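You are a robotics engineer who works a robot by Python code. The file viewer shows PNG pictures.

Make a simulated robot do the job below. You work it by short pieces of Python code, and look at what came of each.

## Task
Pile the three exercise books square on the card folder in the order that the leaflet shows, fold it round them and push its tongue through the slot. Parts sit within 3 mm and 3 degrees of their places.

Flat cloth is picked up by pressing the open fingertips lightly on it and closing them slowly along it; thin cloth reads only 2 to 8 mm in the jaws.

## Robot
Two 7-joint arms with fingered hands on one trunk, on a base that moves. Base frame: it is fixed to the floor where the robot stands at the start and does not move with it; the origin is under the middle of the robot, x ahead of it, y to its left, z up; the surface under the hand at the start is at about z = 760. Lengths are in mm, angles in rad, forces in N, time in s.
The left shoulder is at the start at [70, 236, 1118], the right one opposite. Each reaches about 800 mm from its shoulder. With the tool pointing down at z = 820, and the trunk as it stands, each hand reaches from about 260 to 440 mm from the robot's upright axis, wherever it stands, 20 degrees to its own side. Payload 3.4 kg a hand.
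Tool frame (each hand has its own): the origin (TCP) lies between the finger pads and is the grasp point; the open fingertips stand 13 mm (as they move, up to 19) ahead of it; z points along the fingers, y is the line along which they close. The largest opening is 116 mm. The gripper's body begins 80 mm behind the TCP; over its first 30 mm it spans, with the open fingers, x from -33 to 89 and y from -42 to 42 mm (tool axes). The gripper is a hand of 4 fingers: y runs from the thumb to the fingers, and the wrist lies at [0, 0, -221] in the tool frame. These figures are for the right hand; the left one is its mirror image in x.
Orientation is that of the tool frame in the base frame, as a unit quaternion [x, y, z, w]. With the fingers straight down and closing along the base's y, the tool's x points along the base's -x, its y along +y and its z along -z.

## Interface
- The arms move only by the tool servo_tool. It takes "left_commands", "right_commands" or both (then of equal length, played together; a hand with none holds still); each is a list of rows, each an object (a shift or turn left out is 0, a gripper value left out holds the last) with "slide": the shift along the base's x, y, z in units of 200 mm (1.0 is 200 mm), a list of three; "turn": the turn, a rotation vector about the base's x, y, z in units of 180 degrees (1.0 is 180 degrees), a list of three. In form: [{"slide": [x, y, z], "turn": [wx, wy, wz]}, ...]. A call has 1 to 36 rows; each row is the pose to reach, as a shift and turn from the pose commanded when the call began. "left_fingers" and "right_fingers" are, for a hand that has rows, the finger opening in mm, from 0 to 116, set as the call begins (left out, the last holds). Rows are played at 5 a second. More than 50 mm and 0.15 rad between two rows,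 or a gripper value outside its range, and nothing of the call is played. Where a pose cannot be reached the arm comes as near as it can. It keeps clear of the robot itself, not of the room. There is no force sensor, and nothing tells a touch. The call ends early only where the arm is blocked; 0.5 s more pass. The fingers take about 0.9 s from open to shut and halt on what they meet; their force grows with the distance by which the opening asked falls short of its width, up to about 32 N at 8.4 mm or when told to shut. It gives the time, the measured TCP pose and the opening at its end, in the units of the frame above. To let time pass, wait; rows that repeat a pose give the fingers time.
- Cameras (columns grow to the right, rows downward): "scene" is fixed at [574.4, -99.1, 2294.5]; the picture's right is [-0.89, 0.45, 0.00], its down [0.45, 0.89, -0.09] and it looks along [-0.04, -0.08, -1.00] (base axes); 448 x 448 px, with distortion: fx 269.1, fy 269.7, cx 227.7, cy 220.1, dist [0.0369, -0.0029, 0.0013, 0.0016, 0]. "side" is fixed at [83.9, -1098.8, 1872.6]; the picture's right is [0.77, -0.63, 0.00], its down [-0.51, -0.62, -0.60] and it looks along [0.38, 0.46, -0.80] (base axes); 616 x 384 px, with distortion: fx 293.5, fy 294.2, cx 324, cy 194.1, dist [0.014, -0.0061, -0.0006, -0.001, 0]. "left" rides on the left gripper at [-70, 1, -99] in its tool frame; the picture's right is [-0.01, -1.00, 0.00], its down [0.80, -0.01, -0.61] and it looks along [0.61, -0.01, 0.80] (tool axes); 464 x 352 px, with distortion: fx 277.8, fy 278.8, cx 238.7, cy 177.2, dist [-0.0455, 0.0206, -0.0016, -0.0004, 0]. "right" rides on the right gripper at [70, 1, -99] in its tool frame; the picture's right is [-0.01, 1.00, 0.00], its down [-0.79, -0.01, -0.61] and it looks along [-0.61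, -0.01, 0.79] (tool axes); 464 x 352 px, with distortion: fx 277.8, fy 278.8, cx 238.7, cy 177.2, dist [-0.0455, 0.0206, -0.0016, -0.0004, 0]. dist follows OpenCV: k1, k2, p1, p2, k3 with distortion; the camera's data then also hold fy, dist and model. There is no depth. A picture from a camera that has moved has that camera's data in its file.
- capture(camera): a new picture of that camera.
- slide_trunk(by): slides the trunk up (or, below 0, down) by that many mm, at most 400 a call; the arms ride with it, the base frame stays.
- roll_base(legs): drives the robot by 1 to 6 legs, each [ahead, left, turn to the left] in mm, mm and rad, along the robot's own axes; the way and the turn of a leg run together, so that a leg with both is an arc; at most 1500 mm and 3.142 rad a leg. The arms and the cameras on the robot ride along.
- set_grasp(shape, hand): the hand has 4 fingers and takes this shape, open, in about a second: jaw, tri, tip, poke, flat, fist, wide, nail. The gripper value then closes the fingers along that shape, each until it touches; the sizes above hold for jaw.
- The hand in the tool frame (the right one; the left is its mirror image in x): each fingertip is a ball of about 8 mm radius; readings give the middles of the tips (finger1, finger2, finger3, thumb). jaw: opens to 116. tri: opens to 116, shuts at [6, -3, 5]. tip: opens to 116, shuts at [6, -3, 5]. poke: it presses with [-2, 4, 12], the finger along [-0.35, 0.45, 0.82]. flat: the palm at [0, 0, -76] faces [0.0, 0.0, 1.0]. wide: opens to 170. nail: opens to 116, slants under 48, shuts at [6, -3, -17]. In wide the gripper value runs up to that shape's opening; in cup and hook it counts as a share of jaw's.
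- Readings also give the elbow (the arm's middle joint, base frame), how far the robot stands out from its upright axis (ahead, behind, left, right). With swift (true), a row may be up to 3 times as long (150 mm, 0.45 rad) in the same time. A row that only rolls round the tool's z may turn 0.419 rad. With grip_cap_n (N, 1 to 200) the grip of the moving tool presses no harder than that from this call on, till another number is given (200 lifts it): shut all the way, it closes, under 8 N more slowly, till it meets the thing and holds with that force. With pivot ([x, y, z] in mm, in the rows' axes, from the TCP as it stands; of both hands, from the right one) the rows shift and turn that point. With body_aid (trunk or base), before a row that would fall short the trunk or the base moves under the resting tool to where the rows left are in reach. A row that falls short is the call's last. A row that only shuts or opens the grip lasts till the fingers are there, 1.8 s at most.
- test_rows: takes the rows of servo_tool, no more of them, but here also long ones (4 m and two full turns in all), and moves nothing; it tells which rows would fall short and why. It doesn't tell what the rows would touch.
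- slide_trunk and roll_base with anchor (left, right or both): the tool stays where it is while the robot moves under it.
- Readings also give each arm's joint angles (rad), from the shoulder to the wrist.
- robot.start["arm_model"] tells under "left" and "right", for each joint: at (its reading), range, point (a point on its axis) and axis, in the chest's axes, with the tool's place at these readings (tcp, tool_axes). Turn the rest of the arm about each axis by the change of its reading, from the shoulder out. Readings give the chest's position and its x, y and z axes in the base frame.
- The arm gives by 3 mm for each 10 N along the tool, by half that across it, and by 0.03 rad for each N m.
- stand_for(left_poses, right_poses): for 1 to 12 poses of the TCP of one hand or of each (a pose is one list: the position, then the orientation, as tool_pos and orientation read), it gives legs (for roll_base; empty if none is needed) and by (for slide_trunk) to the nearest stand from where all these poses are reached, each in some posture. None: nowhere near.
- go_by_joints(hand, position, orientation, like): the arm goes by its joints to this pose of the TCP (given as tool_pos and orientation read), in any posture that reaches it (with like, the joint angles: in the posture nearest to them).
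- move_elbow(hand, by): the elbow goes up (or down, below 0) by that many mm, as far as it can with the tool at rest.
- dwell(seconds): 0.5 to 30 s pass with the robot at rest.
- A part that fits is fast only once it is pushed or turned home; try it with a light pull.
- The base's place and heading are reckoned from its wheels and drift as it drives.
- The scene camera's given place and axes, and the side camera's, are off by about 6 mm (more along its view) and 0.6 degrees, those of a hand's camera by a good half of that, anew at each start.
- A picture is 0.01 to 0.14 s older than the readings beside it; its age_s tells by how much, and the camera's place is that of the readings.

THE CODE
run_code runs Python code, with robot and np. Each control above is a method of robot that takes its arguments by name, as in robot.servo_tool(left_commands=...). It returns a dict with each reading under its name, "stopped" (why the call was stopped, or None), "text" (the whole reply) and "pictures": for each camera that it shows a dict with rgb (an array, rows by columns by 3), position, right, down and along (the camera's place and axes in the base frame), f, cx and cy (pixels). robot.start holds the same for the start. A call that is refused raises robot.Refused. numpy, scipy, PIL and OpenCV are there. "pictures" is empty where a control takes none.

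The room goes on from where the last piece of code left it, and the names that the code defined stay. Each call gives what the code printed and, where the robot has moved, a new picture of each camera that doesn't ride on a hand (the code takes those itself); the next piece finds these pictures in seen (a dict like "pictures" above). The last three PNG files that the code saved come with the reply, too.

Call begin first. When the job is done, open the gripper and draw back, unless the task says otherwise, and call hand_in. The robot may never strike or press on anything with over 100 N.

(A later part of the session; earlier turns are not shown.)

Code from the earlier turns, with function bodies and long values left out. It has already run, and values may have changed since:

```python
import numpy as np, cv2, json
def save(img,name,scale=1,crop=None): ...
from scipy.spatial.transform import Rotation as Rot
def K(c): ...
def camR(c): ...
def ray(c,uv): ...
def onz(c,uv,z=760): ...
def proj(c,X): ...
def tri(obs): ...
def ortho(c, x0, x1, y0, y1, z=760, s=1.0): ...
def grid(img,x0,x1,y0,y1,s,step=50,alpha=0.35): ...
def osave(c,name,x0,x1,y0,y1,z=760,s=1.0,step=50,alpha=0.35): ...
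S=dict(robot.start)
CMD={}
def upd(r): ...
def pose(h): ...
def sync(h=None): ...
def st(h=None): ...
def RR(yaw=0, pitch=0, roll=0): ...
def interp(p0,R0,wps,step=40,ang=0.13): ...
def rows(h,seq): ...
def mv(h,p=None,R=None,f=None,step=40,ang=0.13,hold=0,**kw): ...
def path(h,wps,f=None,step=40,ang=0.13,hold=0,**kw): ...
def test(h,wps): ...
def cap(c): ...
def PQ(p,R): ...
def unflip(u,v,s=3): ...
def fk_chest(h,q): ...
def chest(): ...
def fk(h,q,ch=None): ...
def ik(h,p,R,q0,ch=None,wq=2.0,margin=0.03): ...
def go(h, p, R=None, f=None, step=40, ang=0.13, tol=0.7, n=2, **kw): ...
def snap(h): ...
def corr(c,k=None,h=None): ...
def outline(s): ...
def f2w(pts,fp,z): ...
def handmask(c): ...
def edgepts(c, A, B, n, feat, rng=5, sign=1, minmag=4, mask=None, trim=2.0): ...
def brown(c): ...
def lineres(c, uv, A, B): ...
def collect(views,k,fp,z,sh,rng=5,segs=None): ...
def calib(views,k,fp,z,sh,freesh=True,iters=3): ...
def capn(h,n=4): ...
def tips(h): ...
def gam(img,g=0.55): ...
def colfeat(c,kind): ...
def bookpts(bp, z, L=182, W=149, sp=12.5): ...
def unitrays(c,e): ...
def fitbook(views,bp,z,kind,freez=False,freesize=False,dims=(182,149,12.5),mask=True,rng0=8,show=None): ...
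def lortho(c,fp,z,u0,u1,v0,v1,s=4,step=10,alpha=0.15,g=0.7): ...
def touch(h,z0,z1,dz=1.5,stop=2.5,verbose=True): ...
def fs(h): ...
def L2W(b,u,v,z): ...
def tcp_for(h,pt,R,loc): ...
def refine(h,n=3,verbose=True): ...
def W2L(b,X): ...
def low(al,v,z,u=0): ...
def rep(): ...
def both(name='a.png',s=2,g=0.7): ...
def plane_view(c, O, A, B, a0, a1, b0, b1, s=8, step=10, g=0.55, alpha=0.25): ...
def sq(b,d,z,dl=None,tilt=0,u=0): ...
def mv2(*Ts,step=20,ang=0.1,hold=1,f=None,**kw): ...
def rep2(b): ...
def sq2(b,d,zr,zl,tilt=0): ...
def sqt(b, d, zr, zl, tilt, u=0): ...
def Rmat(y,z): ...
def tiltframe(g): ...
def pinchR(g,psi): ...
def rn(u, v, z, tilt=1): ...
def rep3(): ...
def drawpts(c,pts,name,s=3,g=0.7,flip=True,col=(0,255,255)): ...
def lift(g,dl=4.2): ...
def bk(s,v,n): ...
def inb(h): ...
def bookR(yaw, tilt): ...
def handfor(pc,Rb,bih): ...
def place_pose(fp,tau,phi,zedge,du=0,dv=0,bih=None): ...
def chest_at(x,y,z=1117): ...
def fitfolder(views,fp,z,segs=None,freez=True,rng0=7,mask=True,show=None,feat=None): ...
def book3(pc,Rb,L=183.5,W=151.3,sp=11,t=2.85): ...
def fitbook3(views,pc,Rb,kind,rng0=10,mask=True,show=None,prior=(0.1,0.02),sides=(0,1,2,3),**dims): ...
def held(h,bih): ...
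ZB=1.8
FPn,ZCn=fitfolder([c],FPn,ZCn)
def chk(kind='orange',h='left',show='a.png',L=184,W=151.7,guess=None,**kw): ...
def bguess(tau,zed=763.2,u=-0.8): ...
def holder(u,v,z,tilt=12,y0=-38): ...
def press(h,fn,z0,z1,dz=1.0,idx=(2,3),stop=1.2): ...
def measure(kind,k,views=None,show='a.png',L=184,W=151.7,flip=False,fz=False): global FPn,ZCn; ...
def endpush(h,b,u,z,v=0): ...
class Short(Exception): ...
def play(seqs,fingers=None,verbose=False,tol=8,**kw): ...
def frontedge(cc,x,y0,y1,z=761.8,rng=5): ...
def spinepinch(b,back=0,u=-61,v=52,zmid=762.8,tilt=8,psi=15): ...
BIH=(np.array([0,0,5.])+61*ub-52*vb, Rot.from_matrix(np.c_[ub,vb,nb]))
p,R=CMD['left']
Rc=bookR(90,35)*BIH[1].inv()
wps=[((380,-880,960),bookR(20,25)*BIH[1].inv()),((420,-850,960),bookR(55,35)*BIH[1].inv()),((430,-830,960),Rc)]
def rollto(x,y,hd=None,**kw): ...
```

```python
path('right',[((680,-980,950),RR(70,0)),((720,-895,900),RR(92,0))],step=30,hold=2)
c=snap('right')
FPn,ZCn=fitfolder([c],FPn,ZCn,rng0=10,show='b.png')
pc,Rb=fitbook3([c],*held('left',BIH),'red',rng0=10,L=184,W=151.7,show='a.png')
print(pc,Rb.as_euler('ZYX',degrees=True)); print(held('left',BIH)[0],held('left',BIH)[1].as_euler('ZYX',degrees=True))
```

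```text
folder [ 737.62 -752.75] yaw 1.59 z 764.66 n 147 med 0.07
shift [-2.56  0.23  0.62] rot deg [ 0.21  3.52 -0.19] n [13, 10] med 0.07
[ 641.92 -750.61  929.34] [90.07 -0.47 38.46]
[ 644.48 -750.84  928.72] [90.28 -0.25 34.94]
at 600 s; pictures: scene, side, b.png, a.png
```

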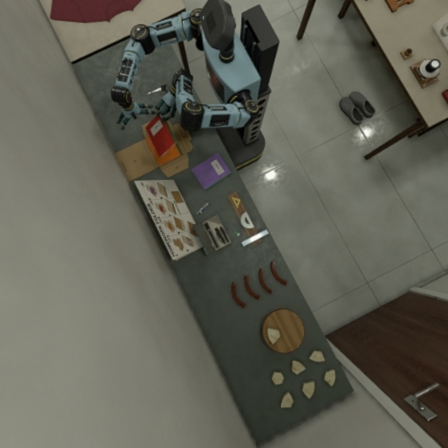

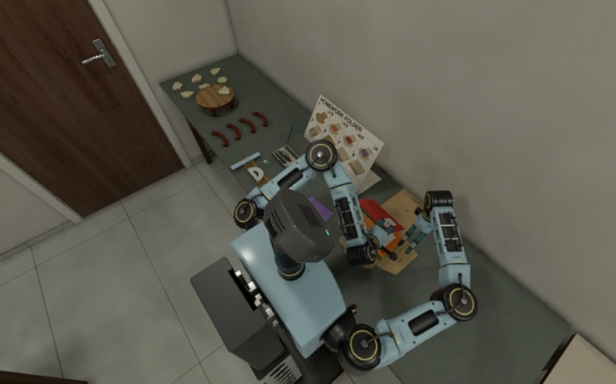

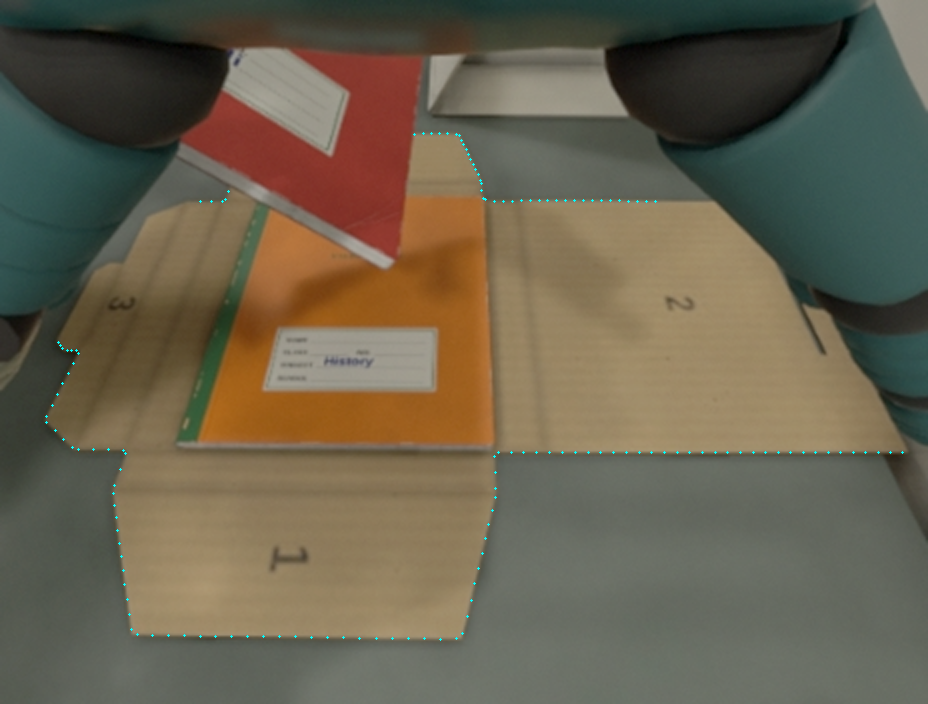

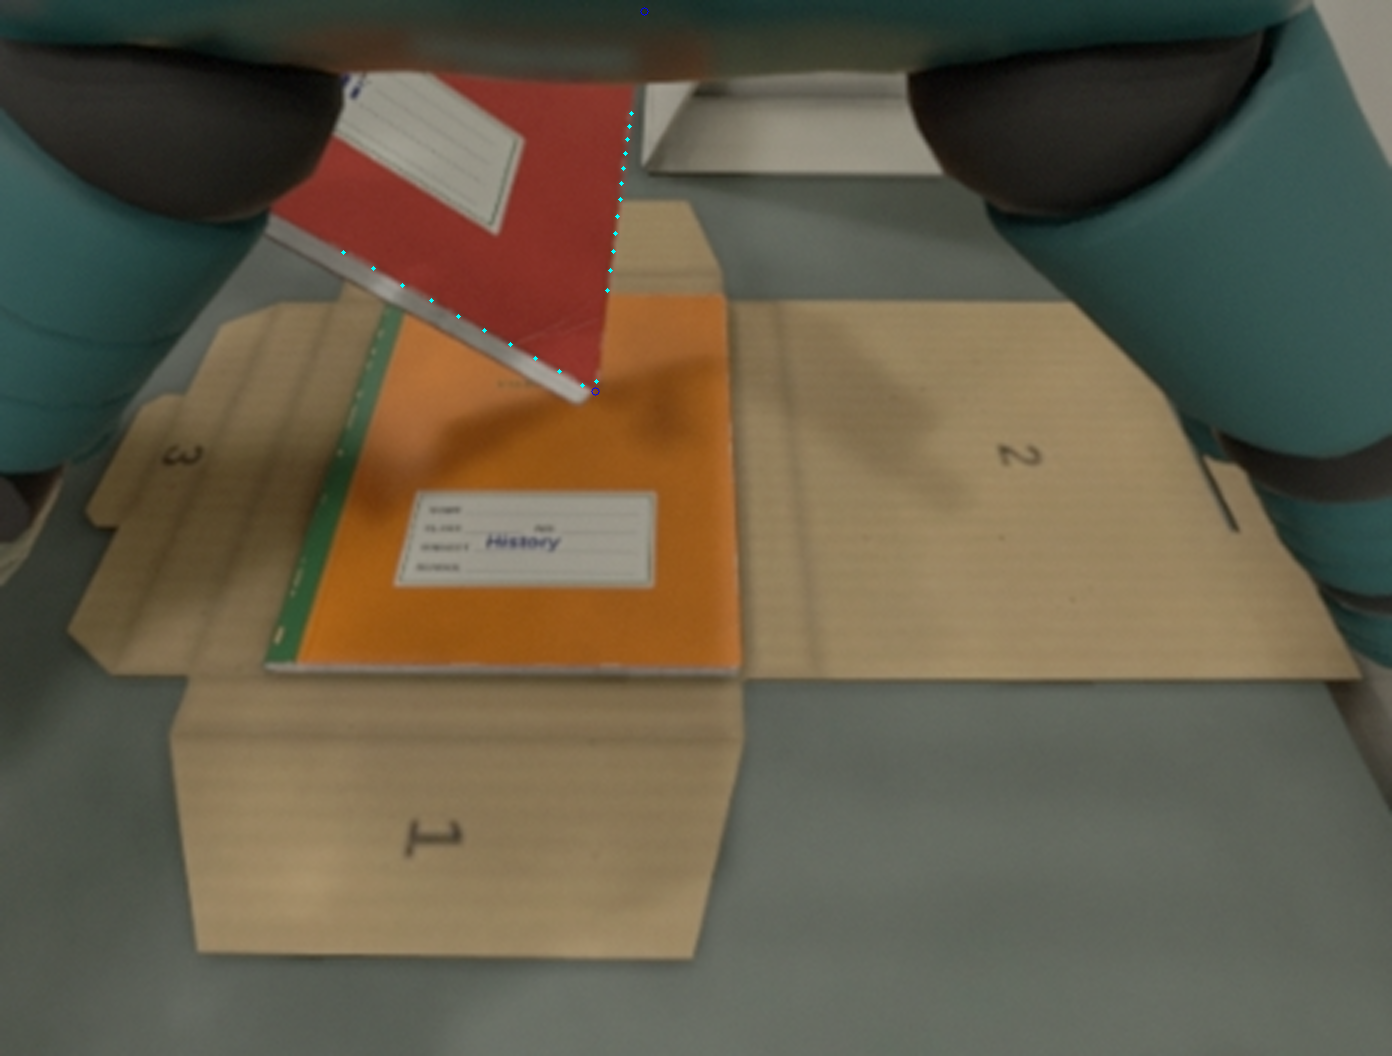

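```python
p,R=place_pose(FPn,35,0,805)
go('left',p,R,step=15)
c=snap('right')
FPn,ZCn=fitfolder([c],FPn,ZCn,rng0=5)
pc,Rb=fitbook3([c],*held('left',BIH),'red',rng0=8,L=184,W=151.7,show='a.png')
print(pc,Rb.as_euler('ZYX',degrees=True)); print(held('left',BIH)[0],held('left',BIH)[1].as_euler('ZYX',degrees=True)); print(ZB)
```

```text
folder [ 738.07 -752.93] yaw 1.53 z 764.75 n 144 med 0.12
shift [-2.79  0.6  -1.29] rot deg [-1.02  3.    0.26] n [14, 25, 23] med 0.06
[ 673.08 -754.69  849.69] [91.67  1.08 37.99]
[ 675.87 -755.29  850.98] [91.37  0.14 34.96]
1.8
at 603 s; pictures: scene, side, a.png
```

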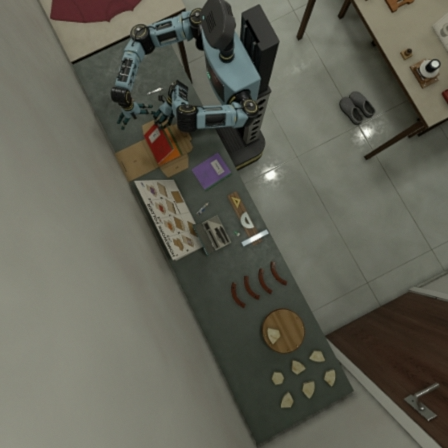

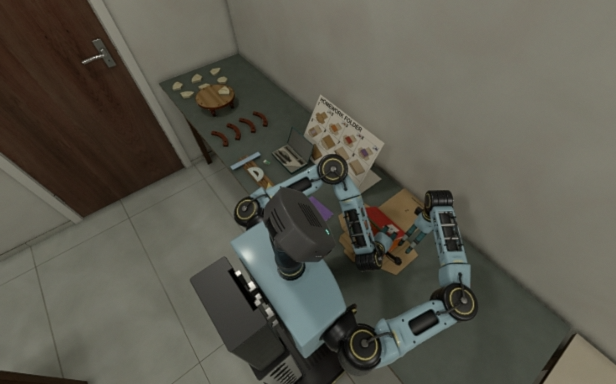

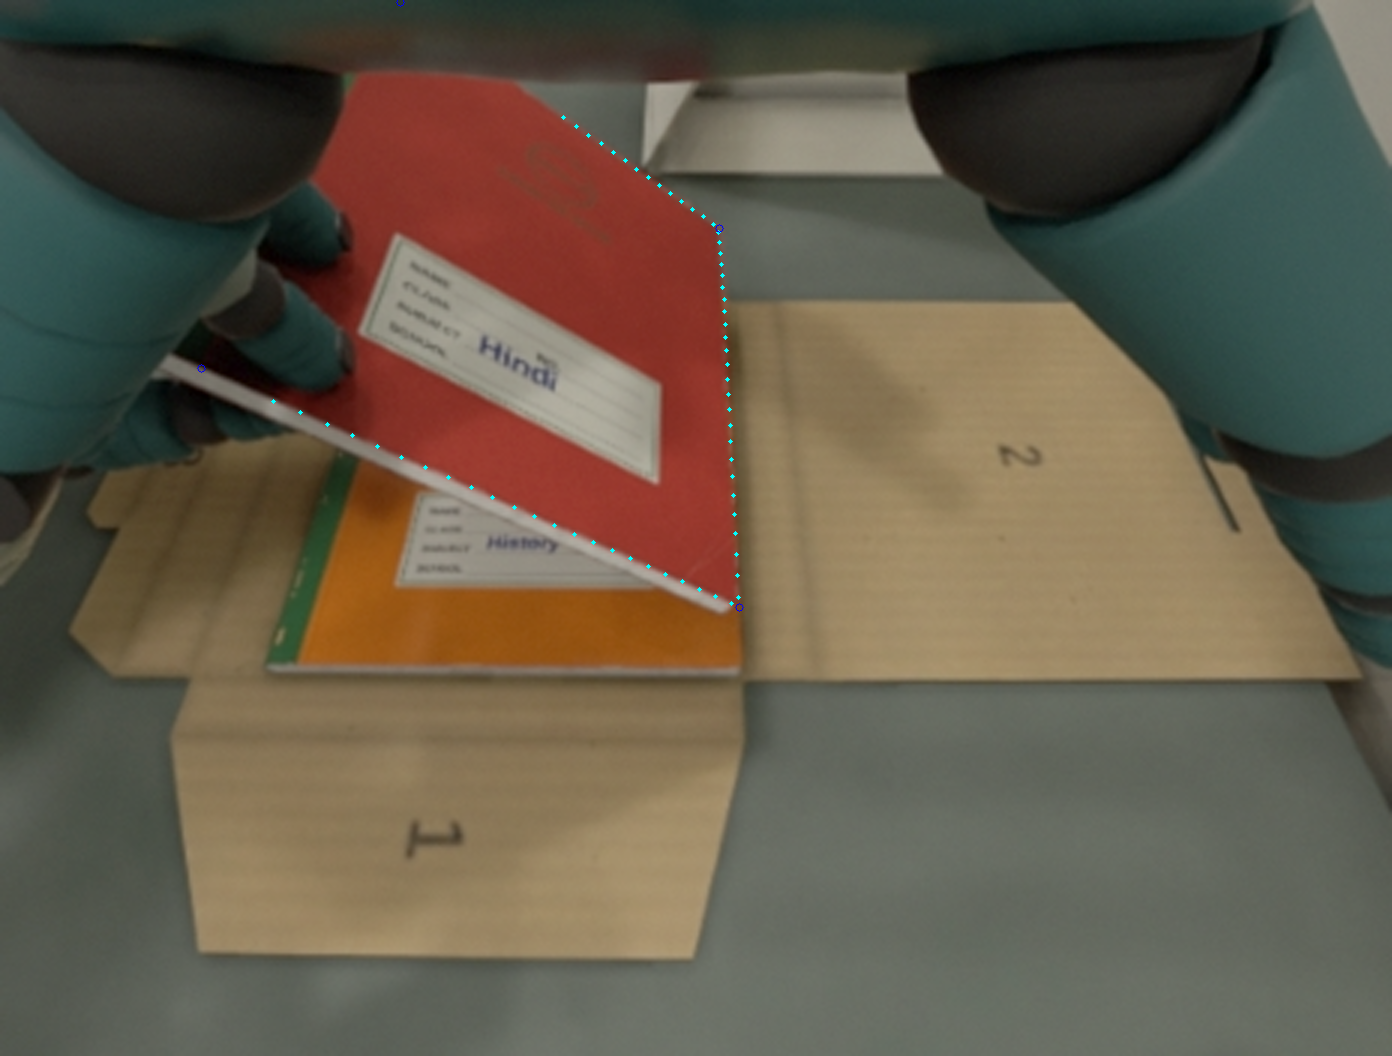

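```python
def setBIH(pc,Rb,zb):
    global BIH
    p,R=pose('left'); BIH=(R.inv().apply(pc-[0,0,zb]-p),R.inv()*Rb)
setBIH(pc,Rb,ZCn-761.5)
p,R=place_pose(FPn,35,0,773.5,du=0.7,dv=0)
go('left',p,R,step=8)
refine('left'); mv('left',p,R,hold=2)
pc,Rb=chk('red'); print('orange top by camera',ZCn+5.9)
```

```text
offset [-0.35 -0.31 -0.98] sd [0.54 0.39 0.33] rot [-0.21  0.28 -0.23]
shift [-0.15 -0.36  3.53] rot deg [ 0.03 -0.05 -0.15] n [22, 25, 22, 14] med 0.06
underside corners in folder frame [[-123.8, 91.8, 863.9], [1.1, 90.9, 777.8], [-0.1, -93.1, 777.9], [-125.0, -92.2, 864.0]]
orange top by camera 770.6512384802973
at 608 s; pictures: scene, side, a.png
```

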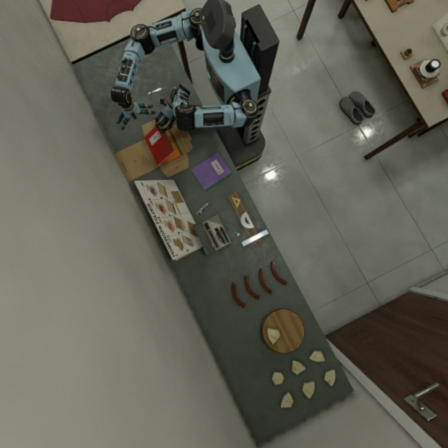

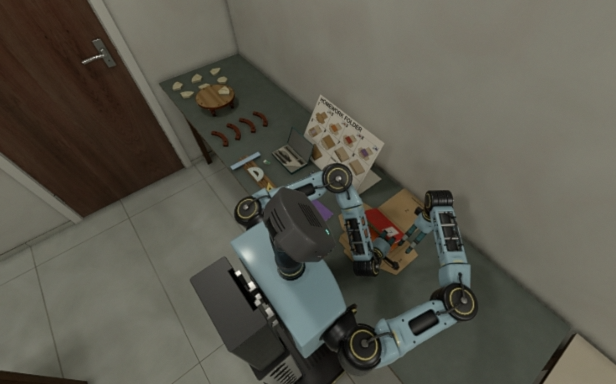

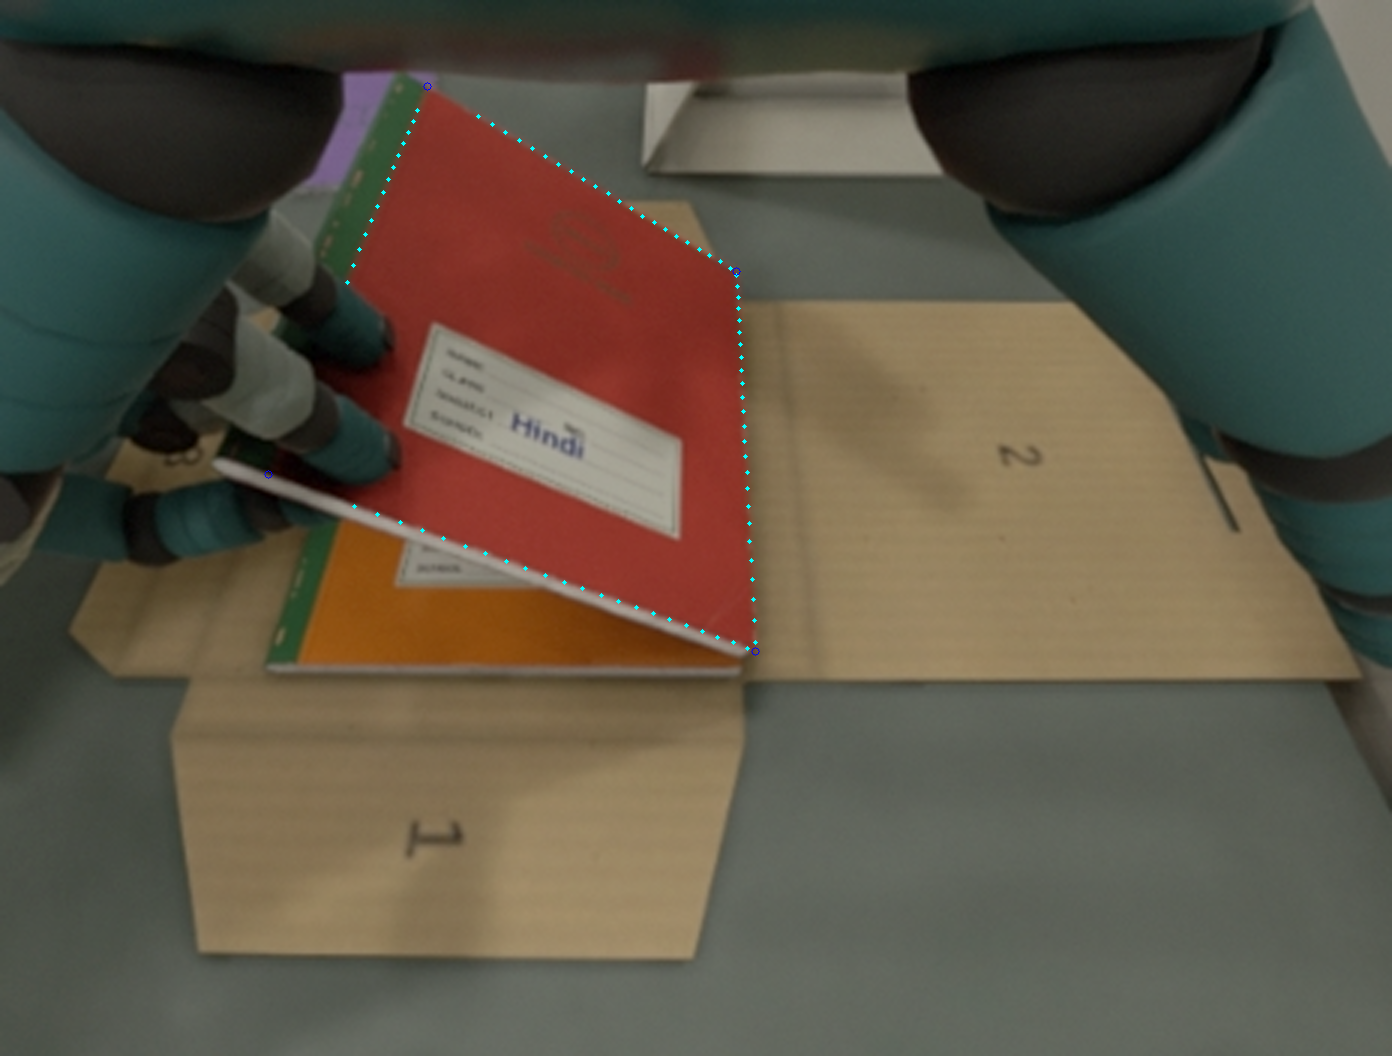

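```python
fp2=FPn+[0,0,np.radians(0.35)]; du,dv,ze=-0.7,0.8,766.0
mv('left',*place_pose(fp2,35,0,770,du,dv),step=3,hold=2)
pc,Rb=chk('red',show=None)
mv('left',*place_pose(fp2,35,0,ze,du,dv),step=2,hold=2)
pc,Rb=chk('red',show=None)
mv('left',f=0,hold=2,grip_cap_n=10)
wps=[place_pose(fp2,t,(35-t)*1.2,ze,du,dv) for t in np.arange(33.5,22,-1.5)]
play({'left':wps+[wps[-1]]*2}); fs('left')
pc,Rb=chk('red',guess=bguess(23,ZCn+5.9))
```

```text
shift [ 0.69 -1.14  3.93] rot deg [-0.08 -0.13 -0.21] n [23, 25, 22, 15] med 0.07
underside corners in folder frame [[-126.5, 91.8, 861.6], [-1.4, 92.4, 775.8], [-1.1, -91.6, 774.8], [-126.2, -92.2, 860.7]]
shift [-0.99 -1.23  4.23] rot deg [-0.03 -0.14 -0.23] n [25, 25, 23, 16] med 0.06
underside corners in folder frame [[-126.9, 90.7, 857.4], [-1.9, 91.3, 771.6], [-1.6, -92.7, 770.4], [-126.7, -93.3, 856.3]]
left tcp [ 618.  -820.4  823.3] cmd [ 618.04 -819.44  822.75] w 1.7 tipz [825.31 830.34 815.68 810.91] ft [ 7.4  4.   7.2  1.9 -9.2  3.7 -8.7  5.7]
shift [-3.03 -1.8  -0.35] rot deg [-0.51  0.    0.88] n [25, 25, 25, 17] med 0.15
underside corners in folder frame [[-144.8, 89.4, 828.7], [-5.2, 91.0, 769.4], [-2.3, -92.9, 771.0], [-142.0, -94.6, 830.4]]
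at 613 s; pictures: scene, side, a.png
```

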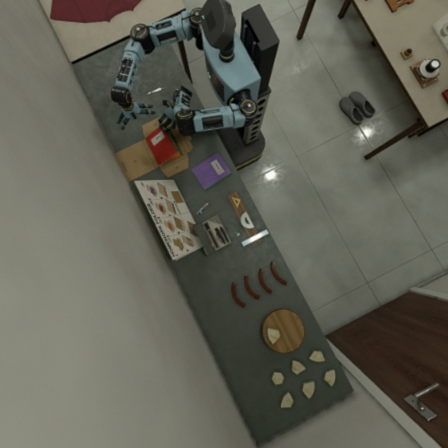

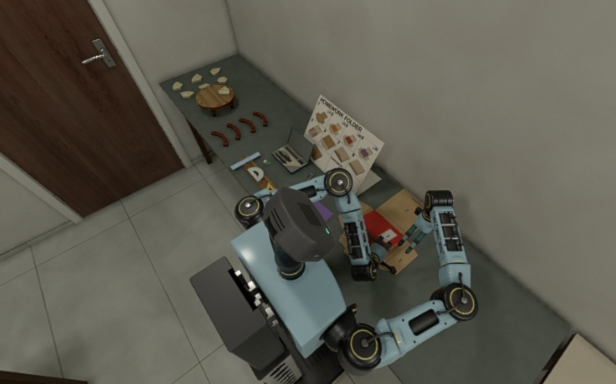

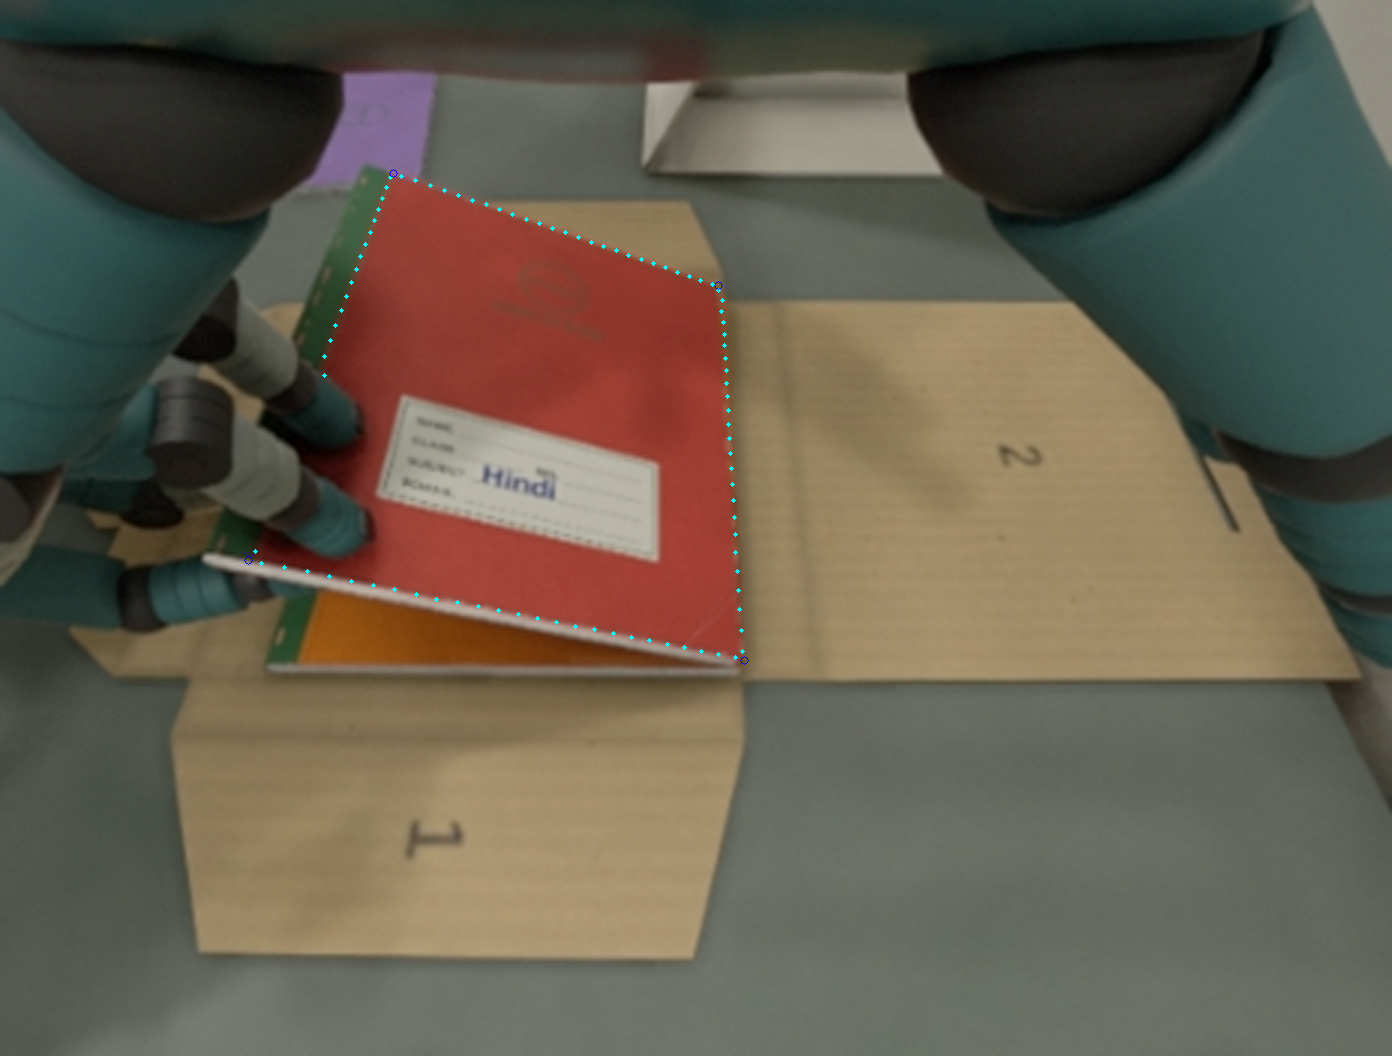

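```python
fp3=fp2+[0,0,np.radians(-0.8)]; du3,dv3=2.2,1.6
ts=np.arange(21.5,13,-1.5); wps=[]
for i,t in enumerate(ts):
    a_=(i+1)/len(ts)
    wps.append(place_pose(fp2*(1-a_)+fp3*a_,t,(35-t)*1.2,ze,du+(du3-du)*a_,dv+(dv3-dv)*a_))
play({'left':wps+[wps[-1]]*2}); fs('left')
pc,Rb=chk('red',guess=bguess(14,ZCn+5.9))
```

```text
left tcp [ 614.  -817.2  805.1] cmd [ 613.07 -816.96  804.1 ] w 1.2 tipz [807.48 810.32 795.59 792.12] ft [  7.    3.6   6.7   2.6  -9.6   5.1 -10.5   5.4]
shift [ 0.73  1.41 -1.87] rot deg [-0.25 -0.26  0.04] n [25, 25, 25, 18] med 0.06
underside corners in folder frame [[-147.2, 93.4, 804.7], [0.1, 93.4, 768.7], [0.3, -90.6, 769.5], [-147.1, -90.6, 805.5]]
at 615 s; pictures: scene, side, a.png
```

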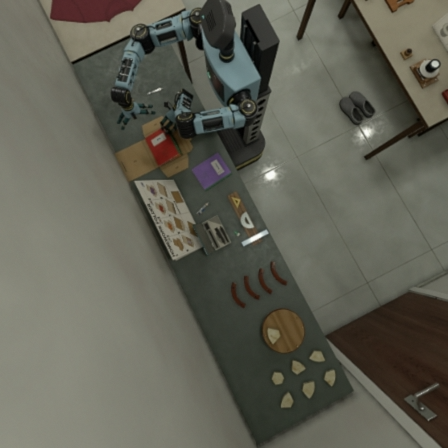

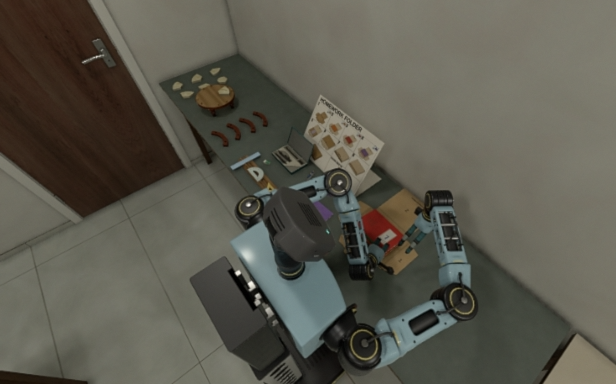

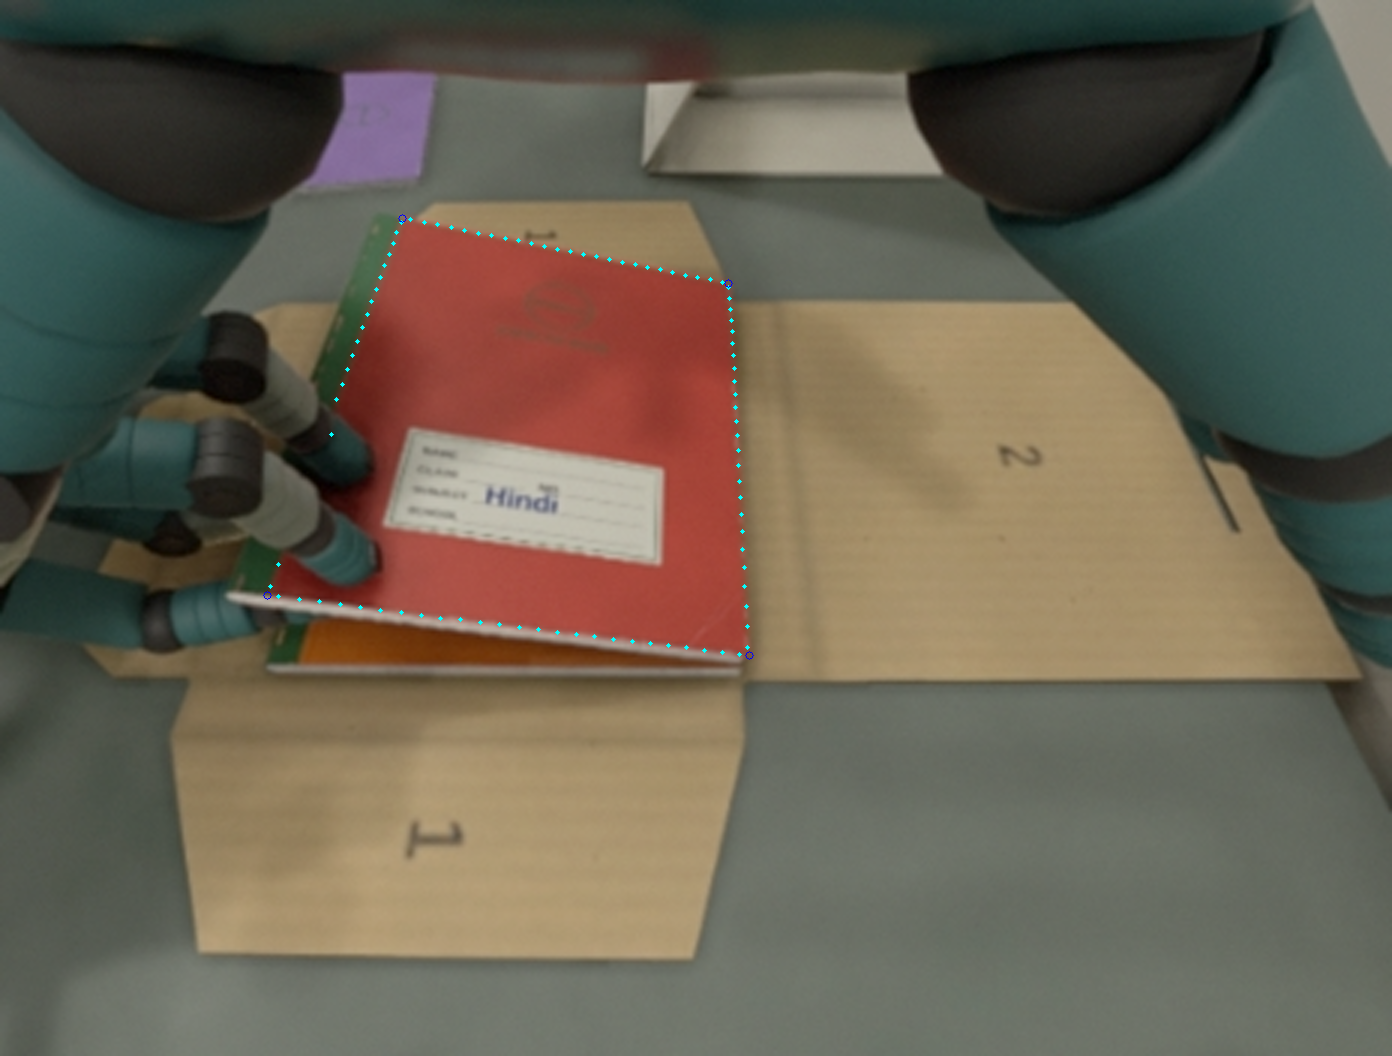

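```python
du3,dv3=1.7,1.3
wps=[place_pose(fp3,t,ph,ze,du3,dv3) for t,ph in [(12.5,27),(11,28.8),(10,30),(9,30.8),(8.3,31.5)]]
play({'left':wps+[wps[-1]]*2}); fs('left')
pc,Rb=chk('red',guess=bguess(8.3,ZCn+5.9))
fy=np.degrees(FPn[2])
test('right',[holder(-9,-30,830),holder(-9,-30,780)])
```

```text
left tcp [ 608.7 -817.2  792.4] cmd [ 609.72 -817.27  791.77] w 2.1 tipz [795.15 796.6  782.46 779.87] ft [  7.    3.6   6.5   3.3  -9.6   5.1 -10.5   5.4]
shift [-0.95  0.96 -0.83] rot deg [-0.4   0.26  0.05] n [25, 25, 25, 17] med 0.06
underside corners in folder frame [[-151.7, 93.0, 791.4], [-1.7, 92.9, 768.8], [-1.6, -91.1, 770.1], [-151.6, -91.0, 792.7]]
every row is in reach
right fingertips at the last pose, as now bent (base frame): [[605.0, -806.0, 827.0], [605.0, -768.0, 825.0], [783.0, -763.0, 785.0], [790.0, -801.0, 788.0]]
at 617 s; pictures: scene, side, a.png
```

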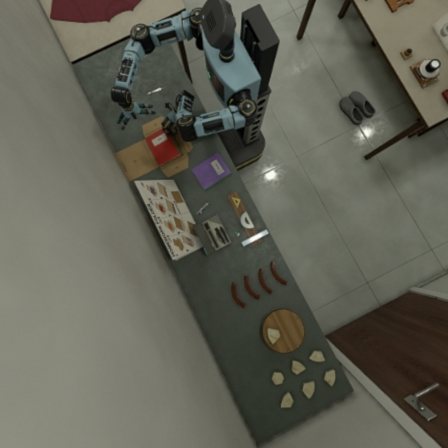

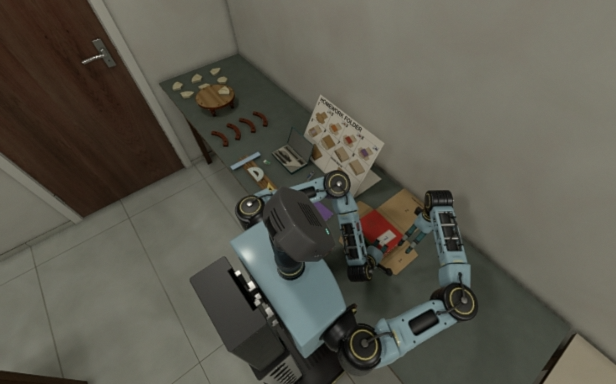

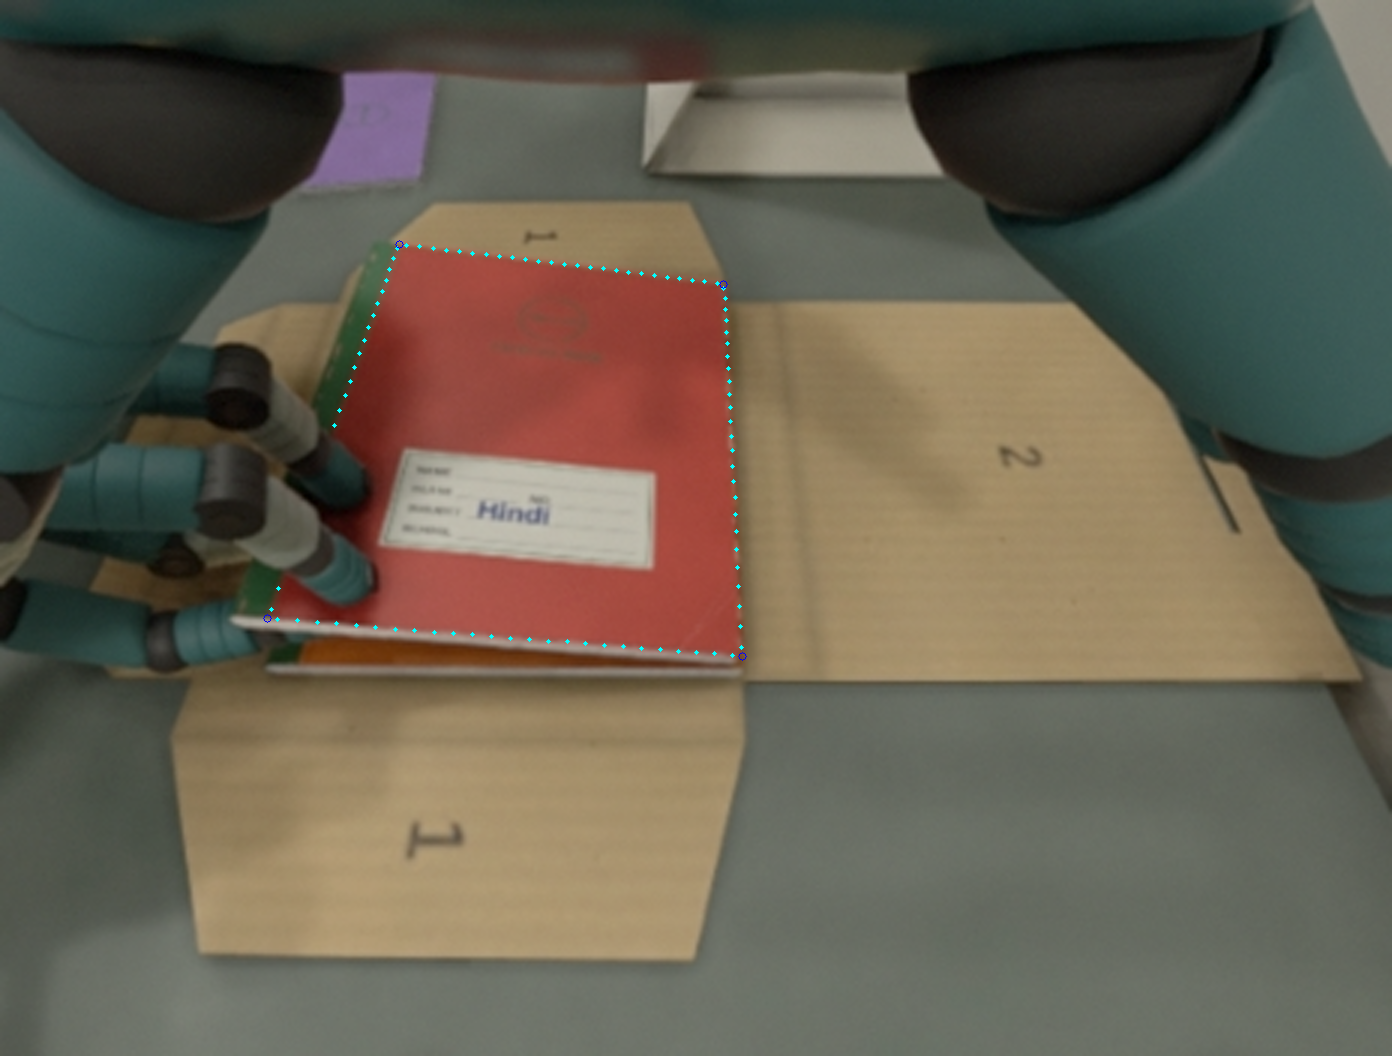

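```python
p,R=CMD['left']; mv('left',p+[0.8,0,0],R,hold=1)
upd(robot.set_grasp(shape='jaw',hand='right')); sync('right')
mv('right',f=60,hold=5,grip_cap_n=200)
mv('right',*holder(-9,-30,830),step=20,hold=1)
mv('right',*holder(-9,-30,795),step=10,hold=1)
refine('right'); mv('right',*holder(-9,-30,790),hold=2); fs('right')
print(W2L(FPn,tips('right')).round(1))
for z in (786,784,782,780.5):
    mv('right',*holder(-9,-30,z),hold=2); fs('right')
c=snap('right'); save(gam(c['rgb'][::-1,::-1],0.75),'a.png',2)
```

```text
offset [ 0.51 -0.94  0.51] sd [0.05 0.05 0.28] rot [-0.15  0.02  0.11]
right tcp [ 692.5 -783.9  803.7] cmd [ 693.76 -784.13  802.79] w 59.7 tipz [808.46 807.89 791.29 791.85] ft [ 38.1   3.3  38.2   3.8 -38.7   4.4 -37.4   4.2]
[[-84.3 -48.5 808.5]
 [-84.6 -10.7 807.9]
 [ -9.5 -10.6 791.3]
 [-10.6 -48.1 791.9]]
right tcp [ 693.4 -782.6  799.9] cmd [ 693.76 -784.13  798.79] w 59.7 tipz [804.66 804.09 787.49 788.05] ft [ 38.1   3.3  38.2   3.8 -38.7   4.4 -37.4   4.2]
right tcp [ 693.3 -782.8  798.6] cmd [ 693.76 -784.13  796.79] w 59.7 tipz [803.36 802.79 786.19 786.75] ft [ 38.1   3.3  38.2   3.8 -38.7   4.4 -37.4   4.2]
right tcp [ 693.3 -783.9  795.6] cmd [ 693.76 -784.13  794.79] w 59.7 tipz [800.36 799.79 783.19 783.75] ft [ 38.1   3.3  38.2   3.8 -38.7   4.4 -37.4   4.2]
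right tcp [ 693.  -783.8  796.3] cmd [ 693.76 -784.13  793.29] w 59.5 tipz [800.9  800.43 784.73 784.5 ] ft [ 38.1   3.3  38.2   3.8 -38.2   3.8 -37.4   4.2]
at 631 s; pictures: scene, side, a.png
```

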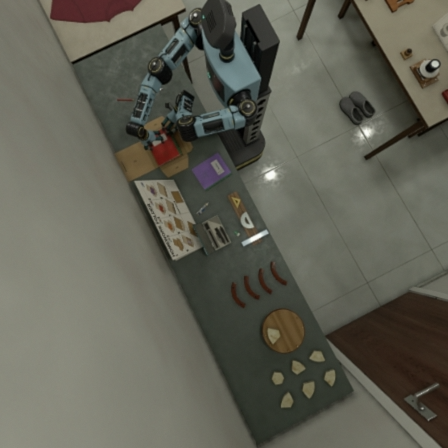

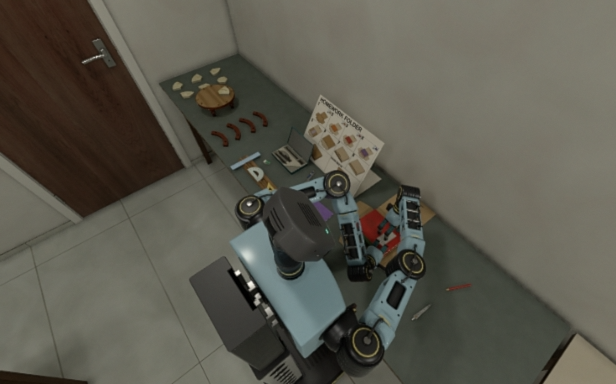

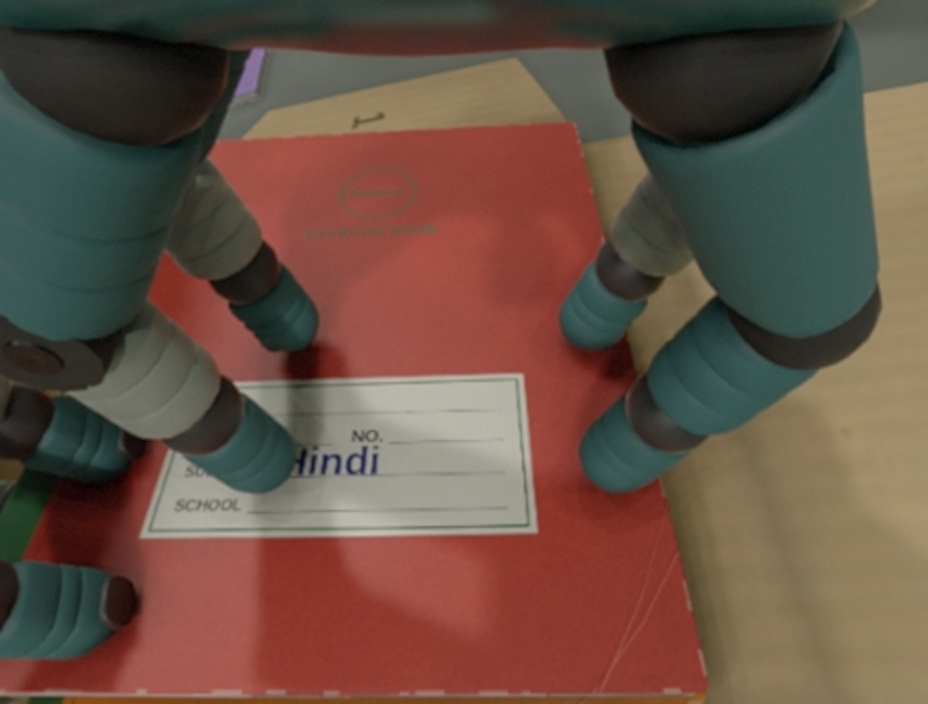

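```python
mv('right',*holder(-9,-30,779.8),hold=1)
p,R=CMD['left']
mv('left',p+[0,0,2],R,hold=1)
mv('left',f=12,hold=4,grip_cap_n=200); fs('left')
uh=np.array([np.cos(FPn[2]),np.sin(FPn[2]),0])
p,R=CMD['left']
mv('left',p-48*uh,R,step=3,hold=2); fs('left'); print(W2L(FPn,tips('left')).round(1)); fs('right')
both('a.png');
```

```text
left tcp [ 609.2 -816.6  793.3] cmd [ 610.52 -817.27  793.77] w 10.8 tipz [800.59 802.94 781.14 777.54] ft [ 14.1   5.5  14.4   4.9 -12.    5.7 -14.3   5.7]
left tcp [ 563.3 -817.8  794.5] cmd [ 562.53 -818.55  793.77] w 11.4 tipz [801.79 804.14 780.56 778.74] ft [ 14.1   5.5  14.4   4.9 -14.2   5.7 -14.3   5.7]
[[-159.3  -75.8  801.8]
 [-169.2  -38.4  804.1]
 [-185.1  -41.7  780.6]
 [-175.6  -78.8  778.7]]
right tcp [ 694.7 -784.4  794.3] cmd [ 693.76 -784.13  792.59] w 59.2 tipz [798.87 798.35 782.57 783.46] ft [ 38.1   3.3  38.2   3.8 -37.7   4.1 -37.9   3.2]
at 638 s; pictures: scene, side, a.png
```

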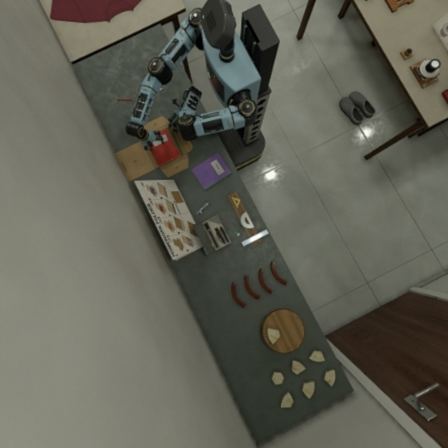

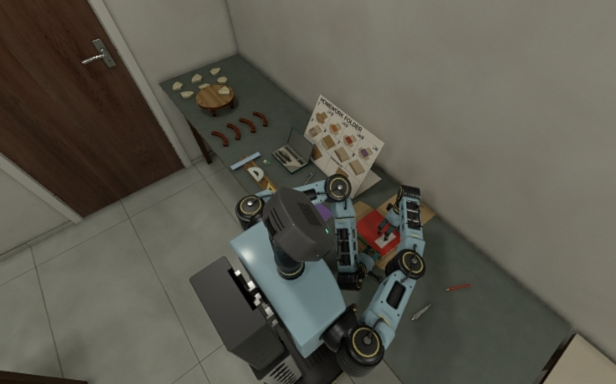

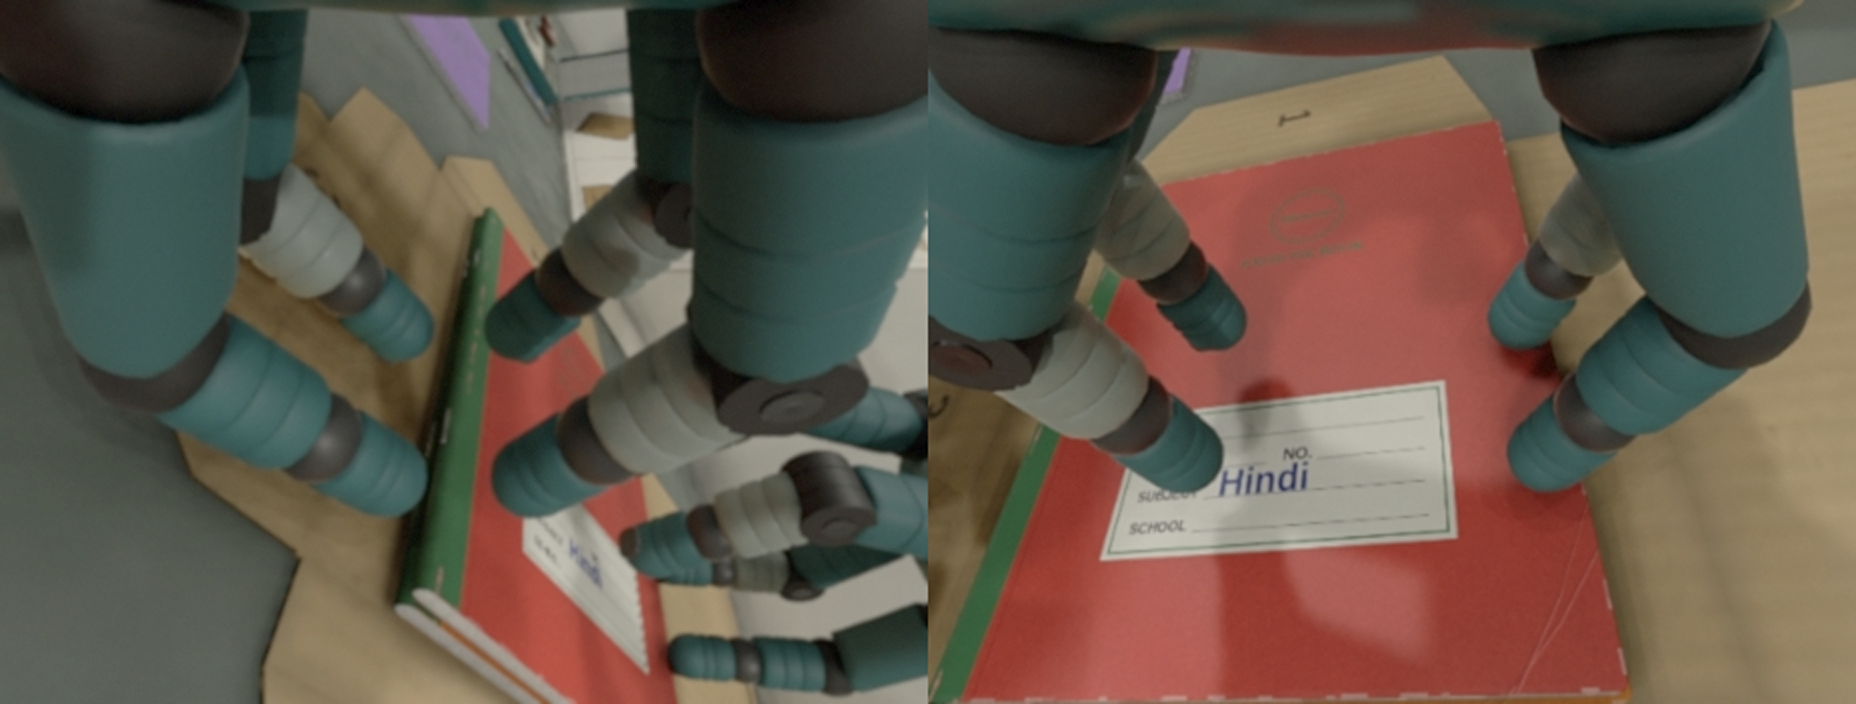

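```python
p,R=CMD['right']; mv('right',p+[0,0,12],R,step=3); mv('right',p+[0,0,60],R,step=20)
p,R=CMD['left']; mv('left',p+[0,0,80],R,step=20)
test('left',[(p+[0,40,170],R)])
mv('left',p+[0,40,170],R,step=30)
mv('right',(700,-890,900),RR(92,0),step=30)
upd(robot.set_grasp(shape='wide',hand='right')); sync('right')
mv('right',(690,-885,900),RR(92,0),step=30,hold=2)
bp=measure('red',2); st()
```

```text
every row is in reach
left fingertips at the last pose, as now bent (base frame): [[579.0, -794.0, 972.0], [569.0, -758.0, 973.0], [553.0, -761.0, 951.0], [563.0, -798.0, 949.0]]
folder [ 736.99 -752.27] yaw 1.62 z 764.3 n 192 med 0.07
book [ 661.33 -754.29] yaw 91.33 z 776.1 dims [181.93 150.87] n [25, 25, 25, 25] med 0.04
==> centre u -75.7 v 0.1 (aim -76.3, 0), turn -0.29 deg
left [ 561.1 -777.7  964.3] x [-0.27  0.96  0.04] y [0.57 0.13 0.81] z [ 0.77  0.25 -0.59] w 11.4 q [ 2.14  0.09 -1.89  2.29  1.23 -1.74  2.39] el [ 472.8 -579.8 1244.6]
right [ 691.2 -883.6  900.8] x [ 0.03 -1.   -0.  ] y [-1.   -0.03 -0.  ] z [ 0.  0. -1.] w 168.8 q [ 1.5   0.41 -1.41  1.44  1.48 -1.69 -2.13] el [  511.7 -1129.5  1089.8]
t 647.2 base [172.3, -820.3, 0.027] chest [176.2, -820.4, 1104.6] out [623.0, 263.0, 306.0, 388.0]
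at 647 s; pictures: scene, side, a.png
```

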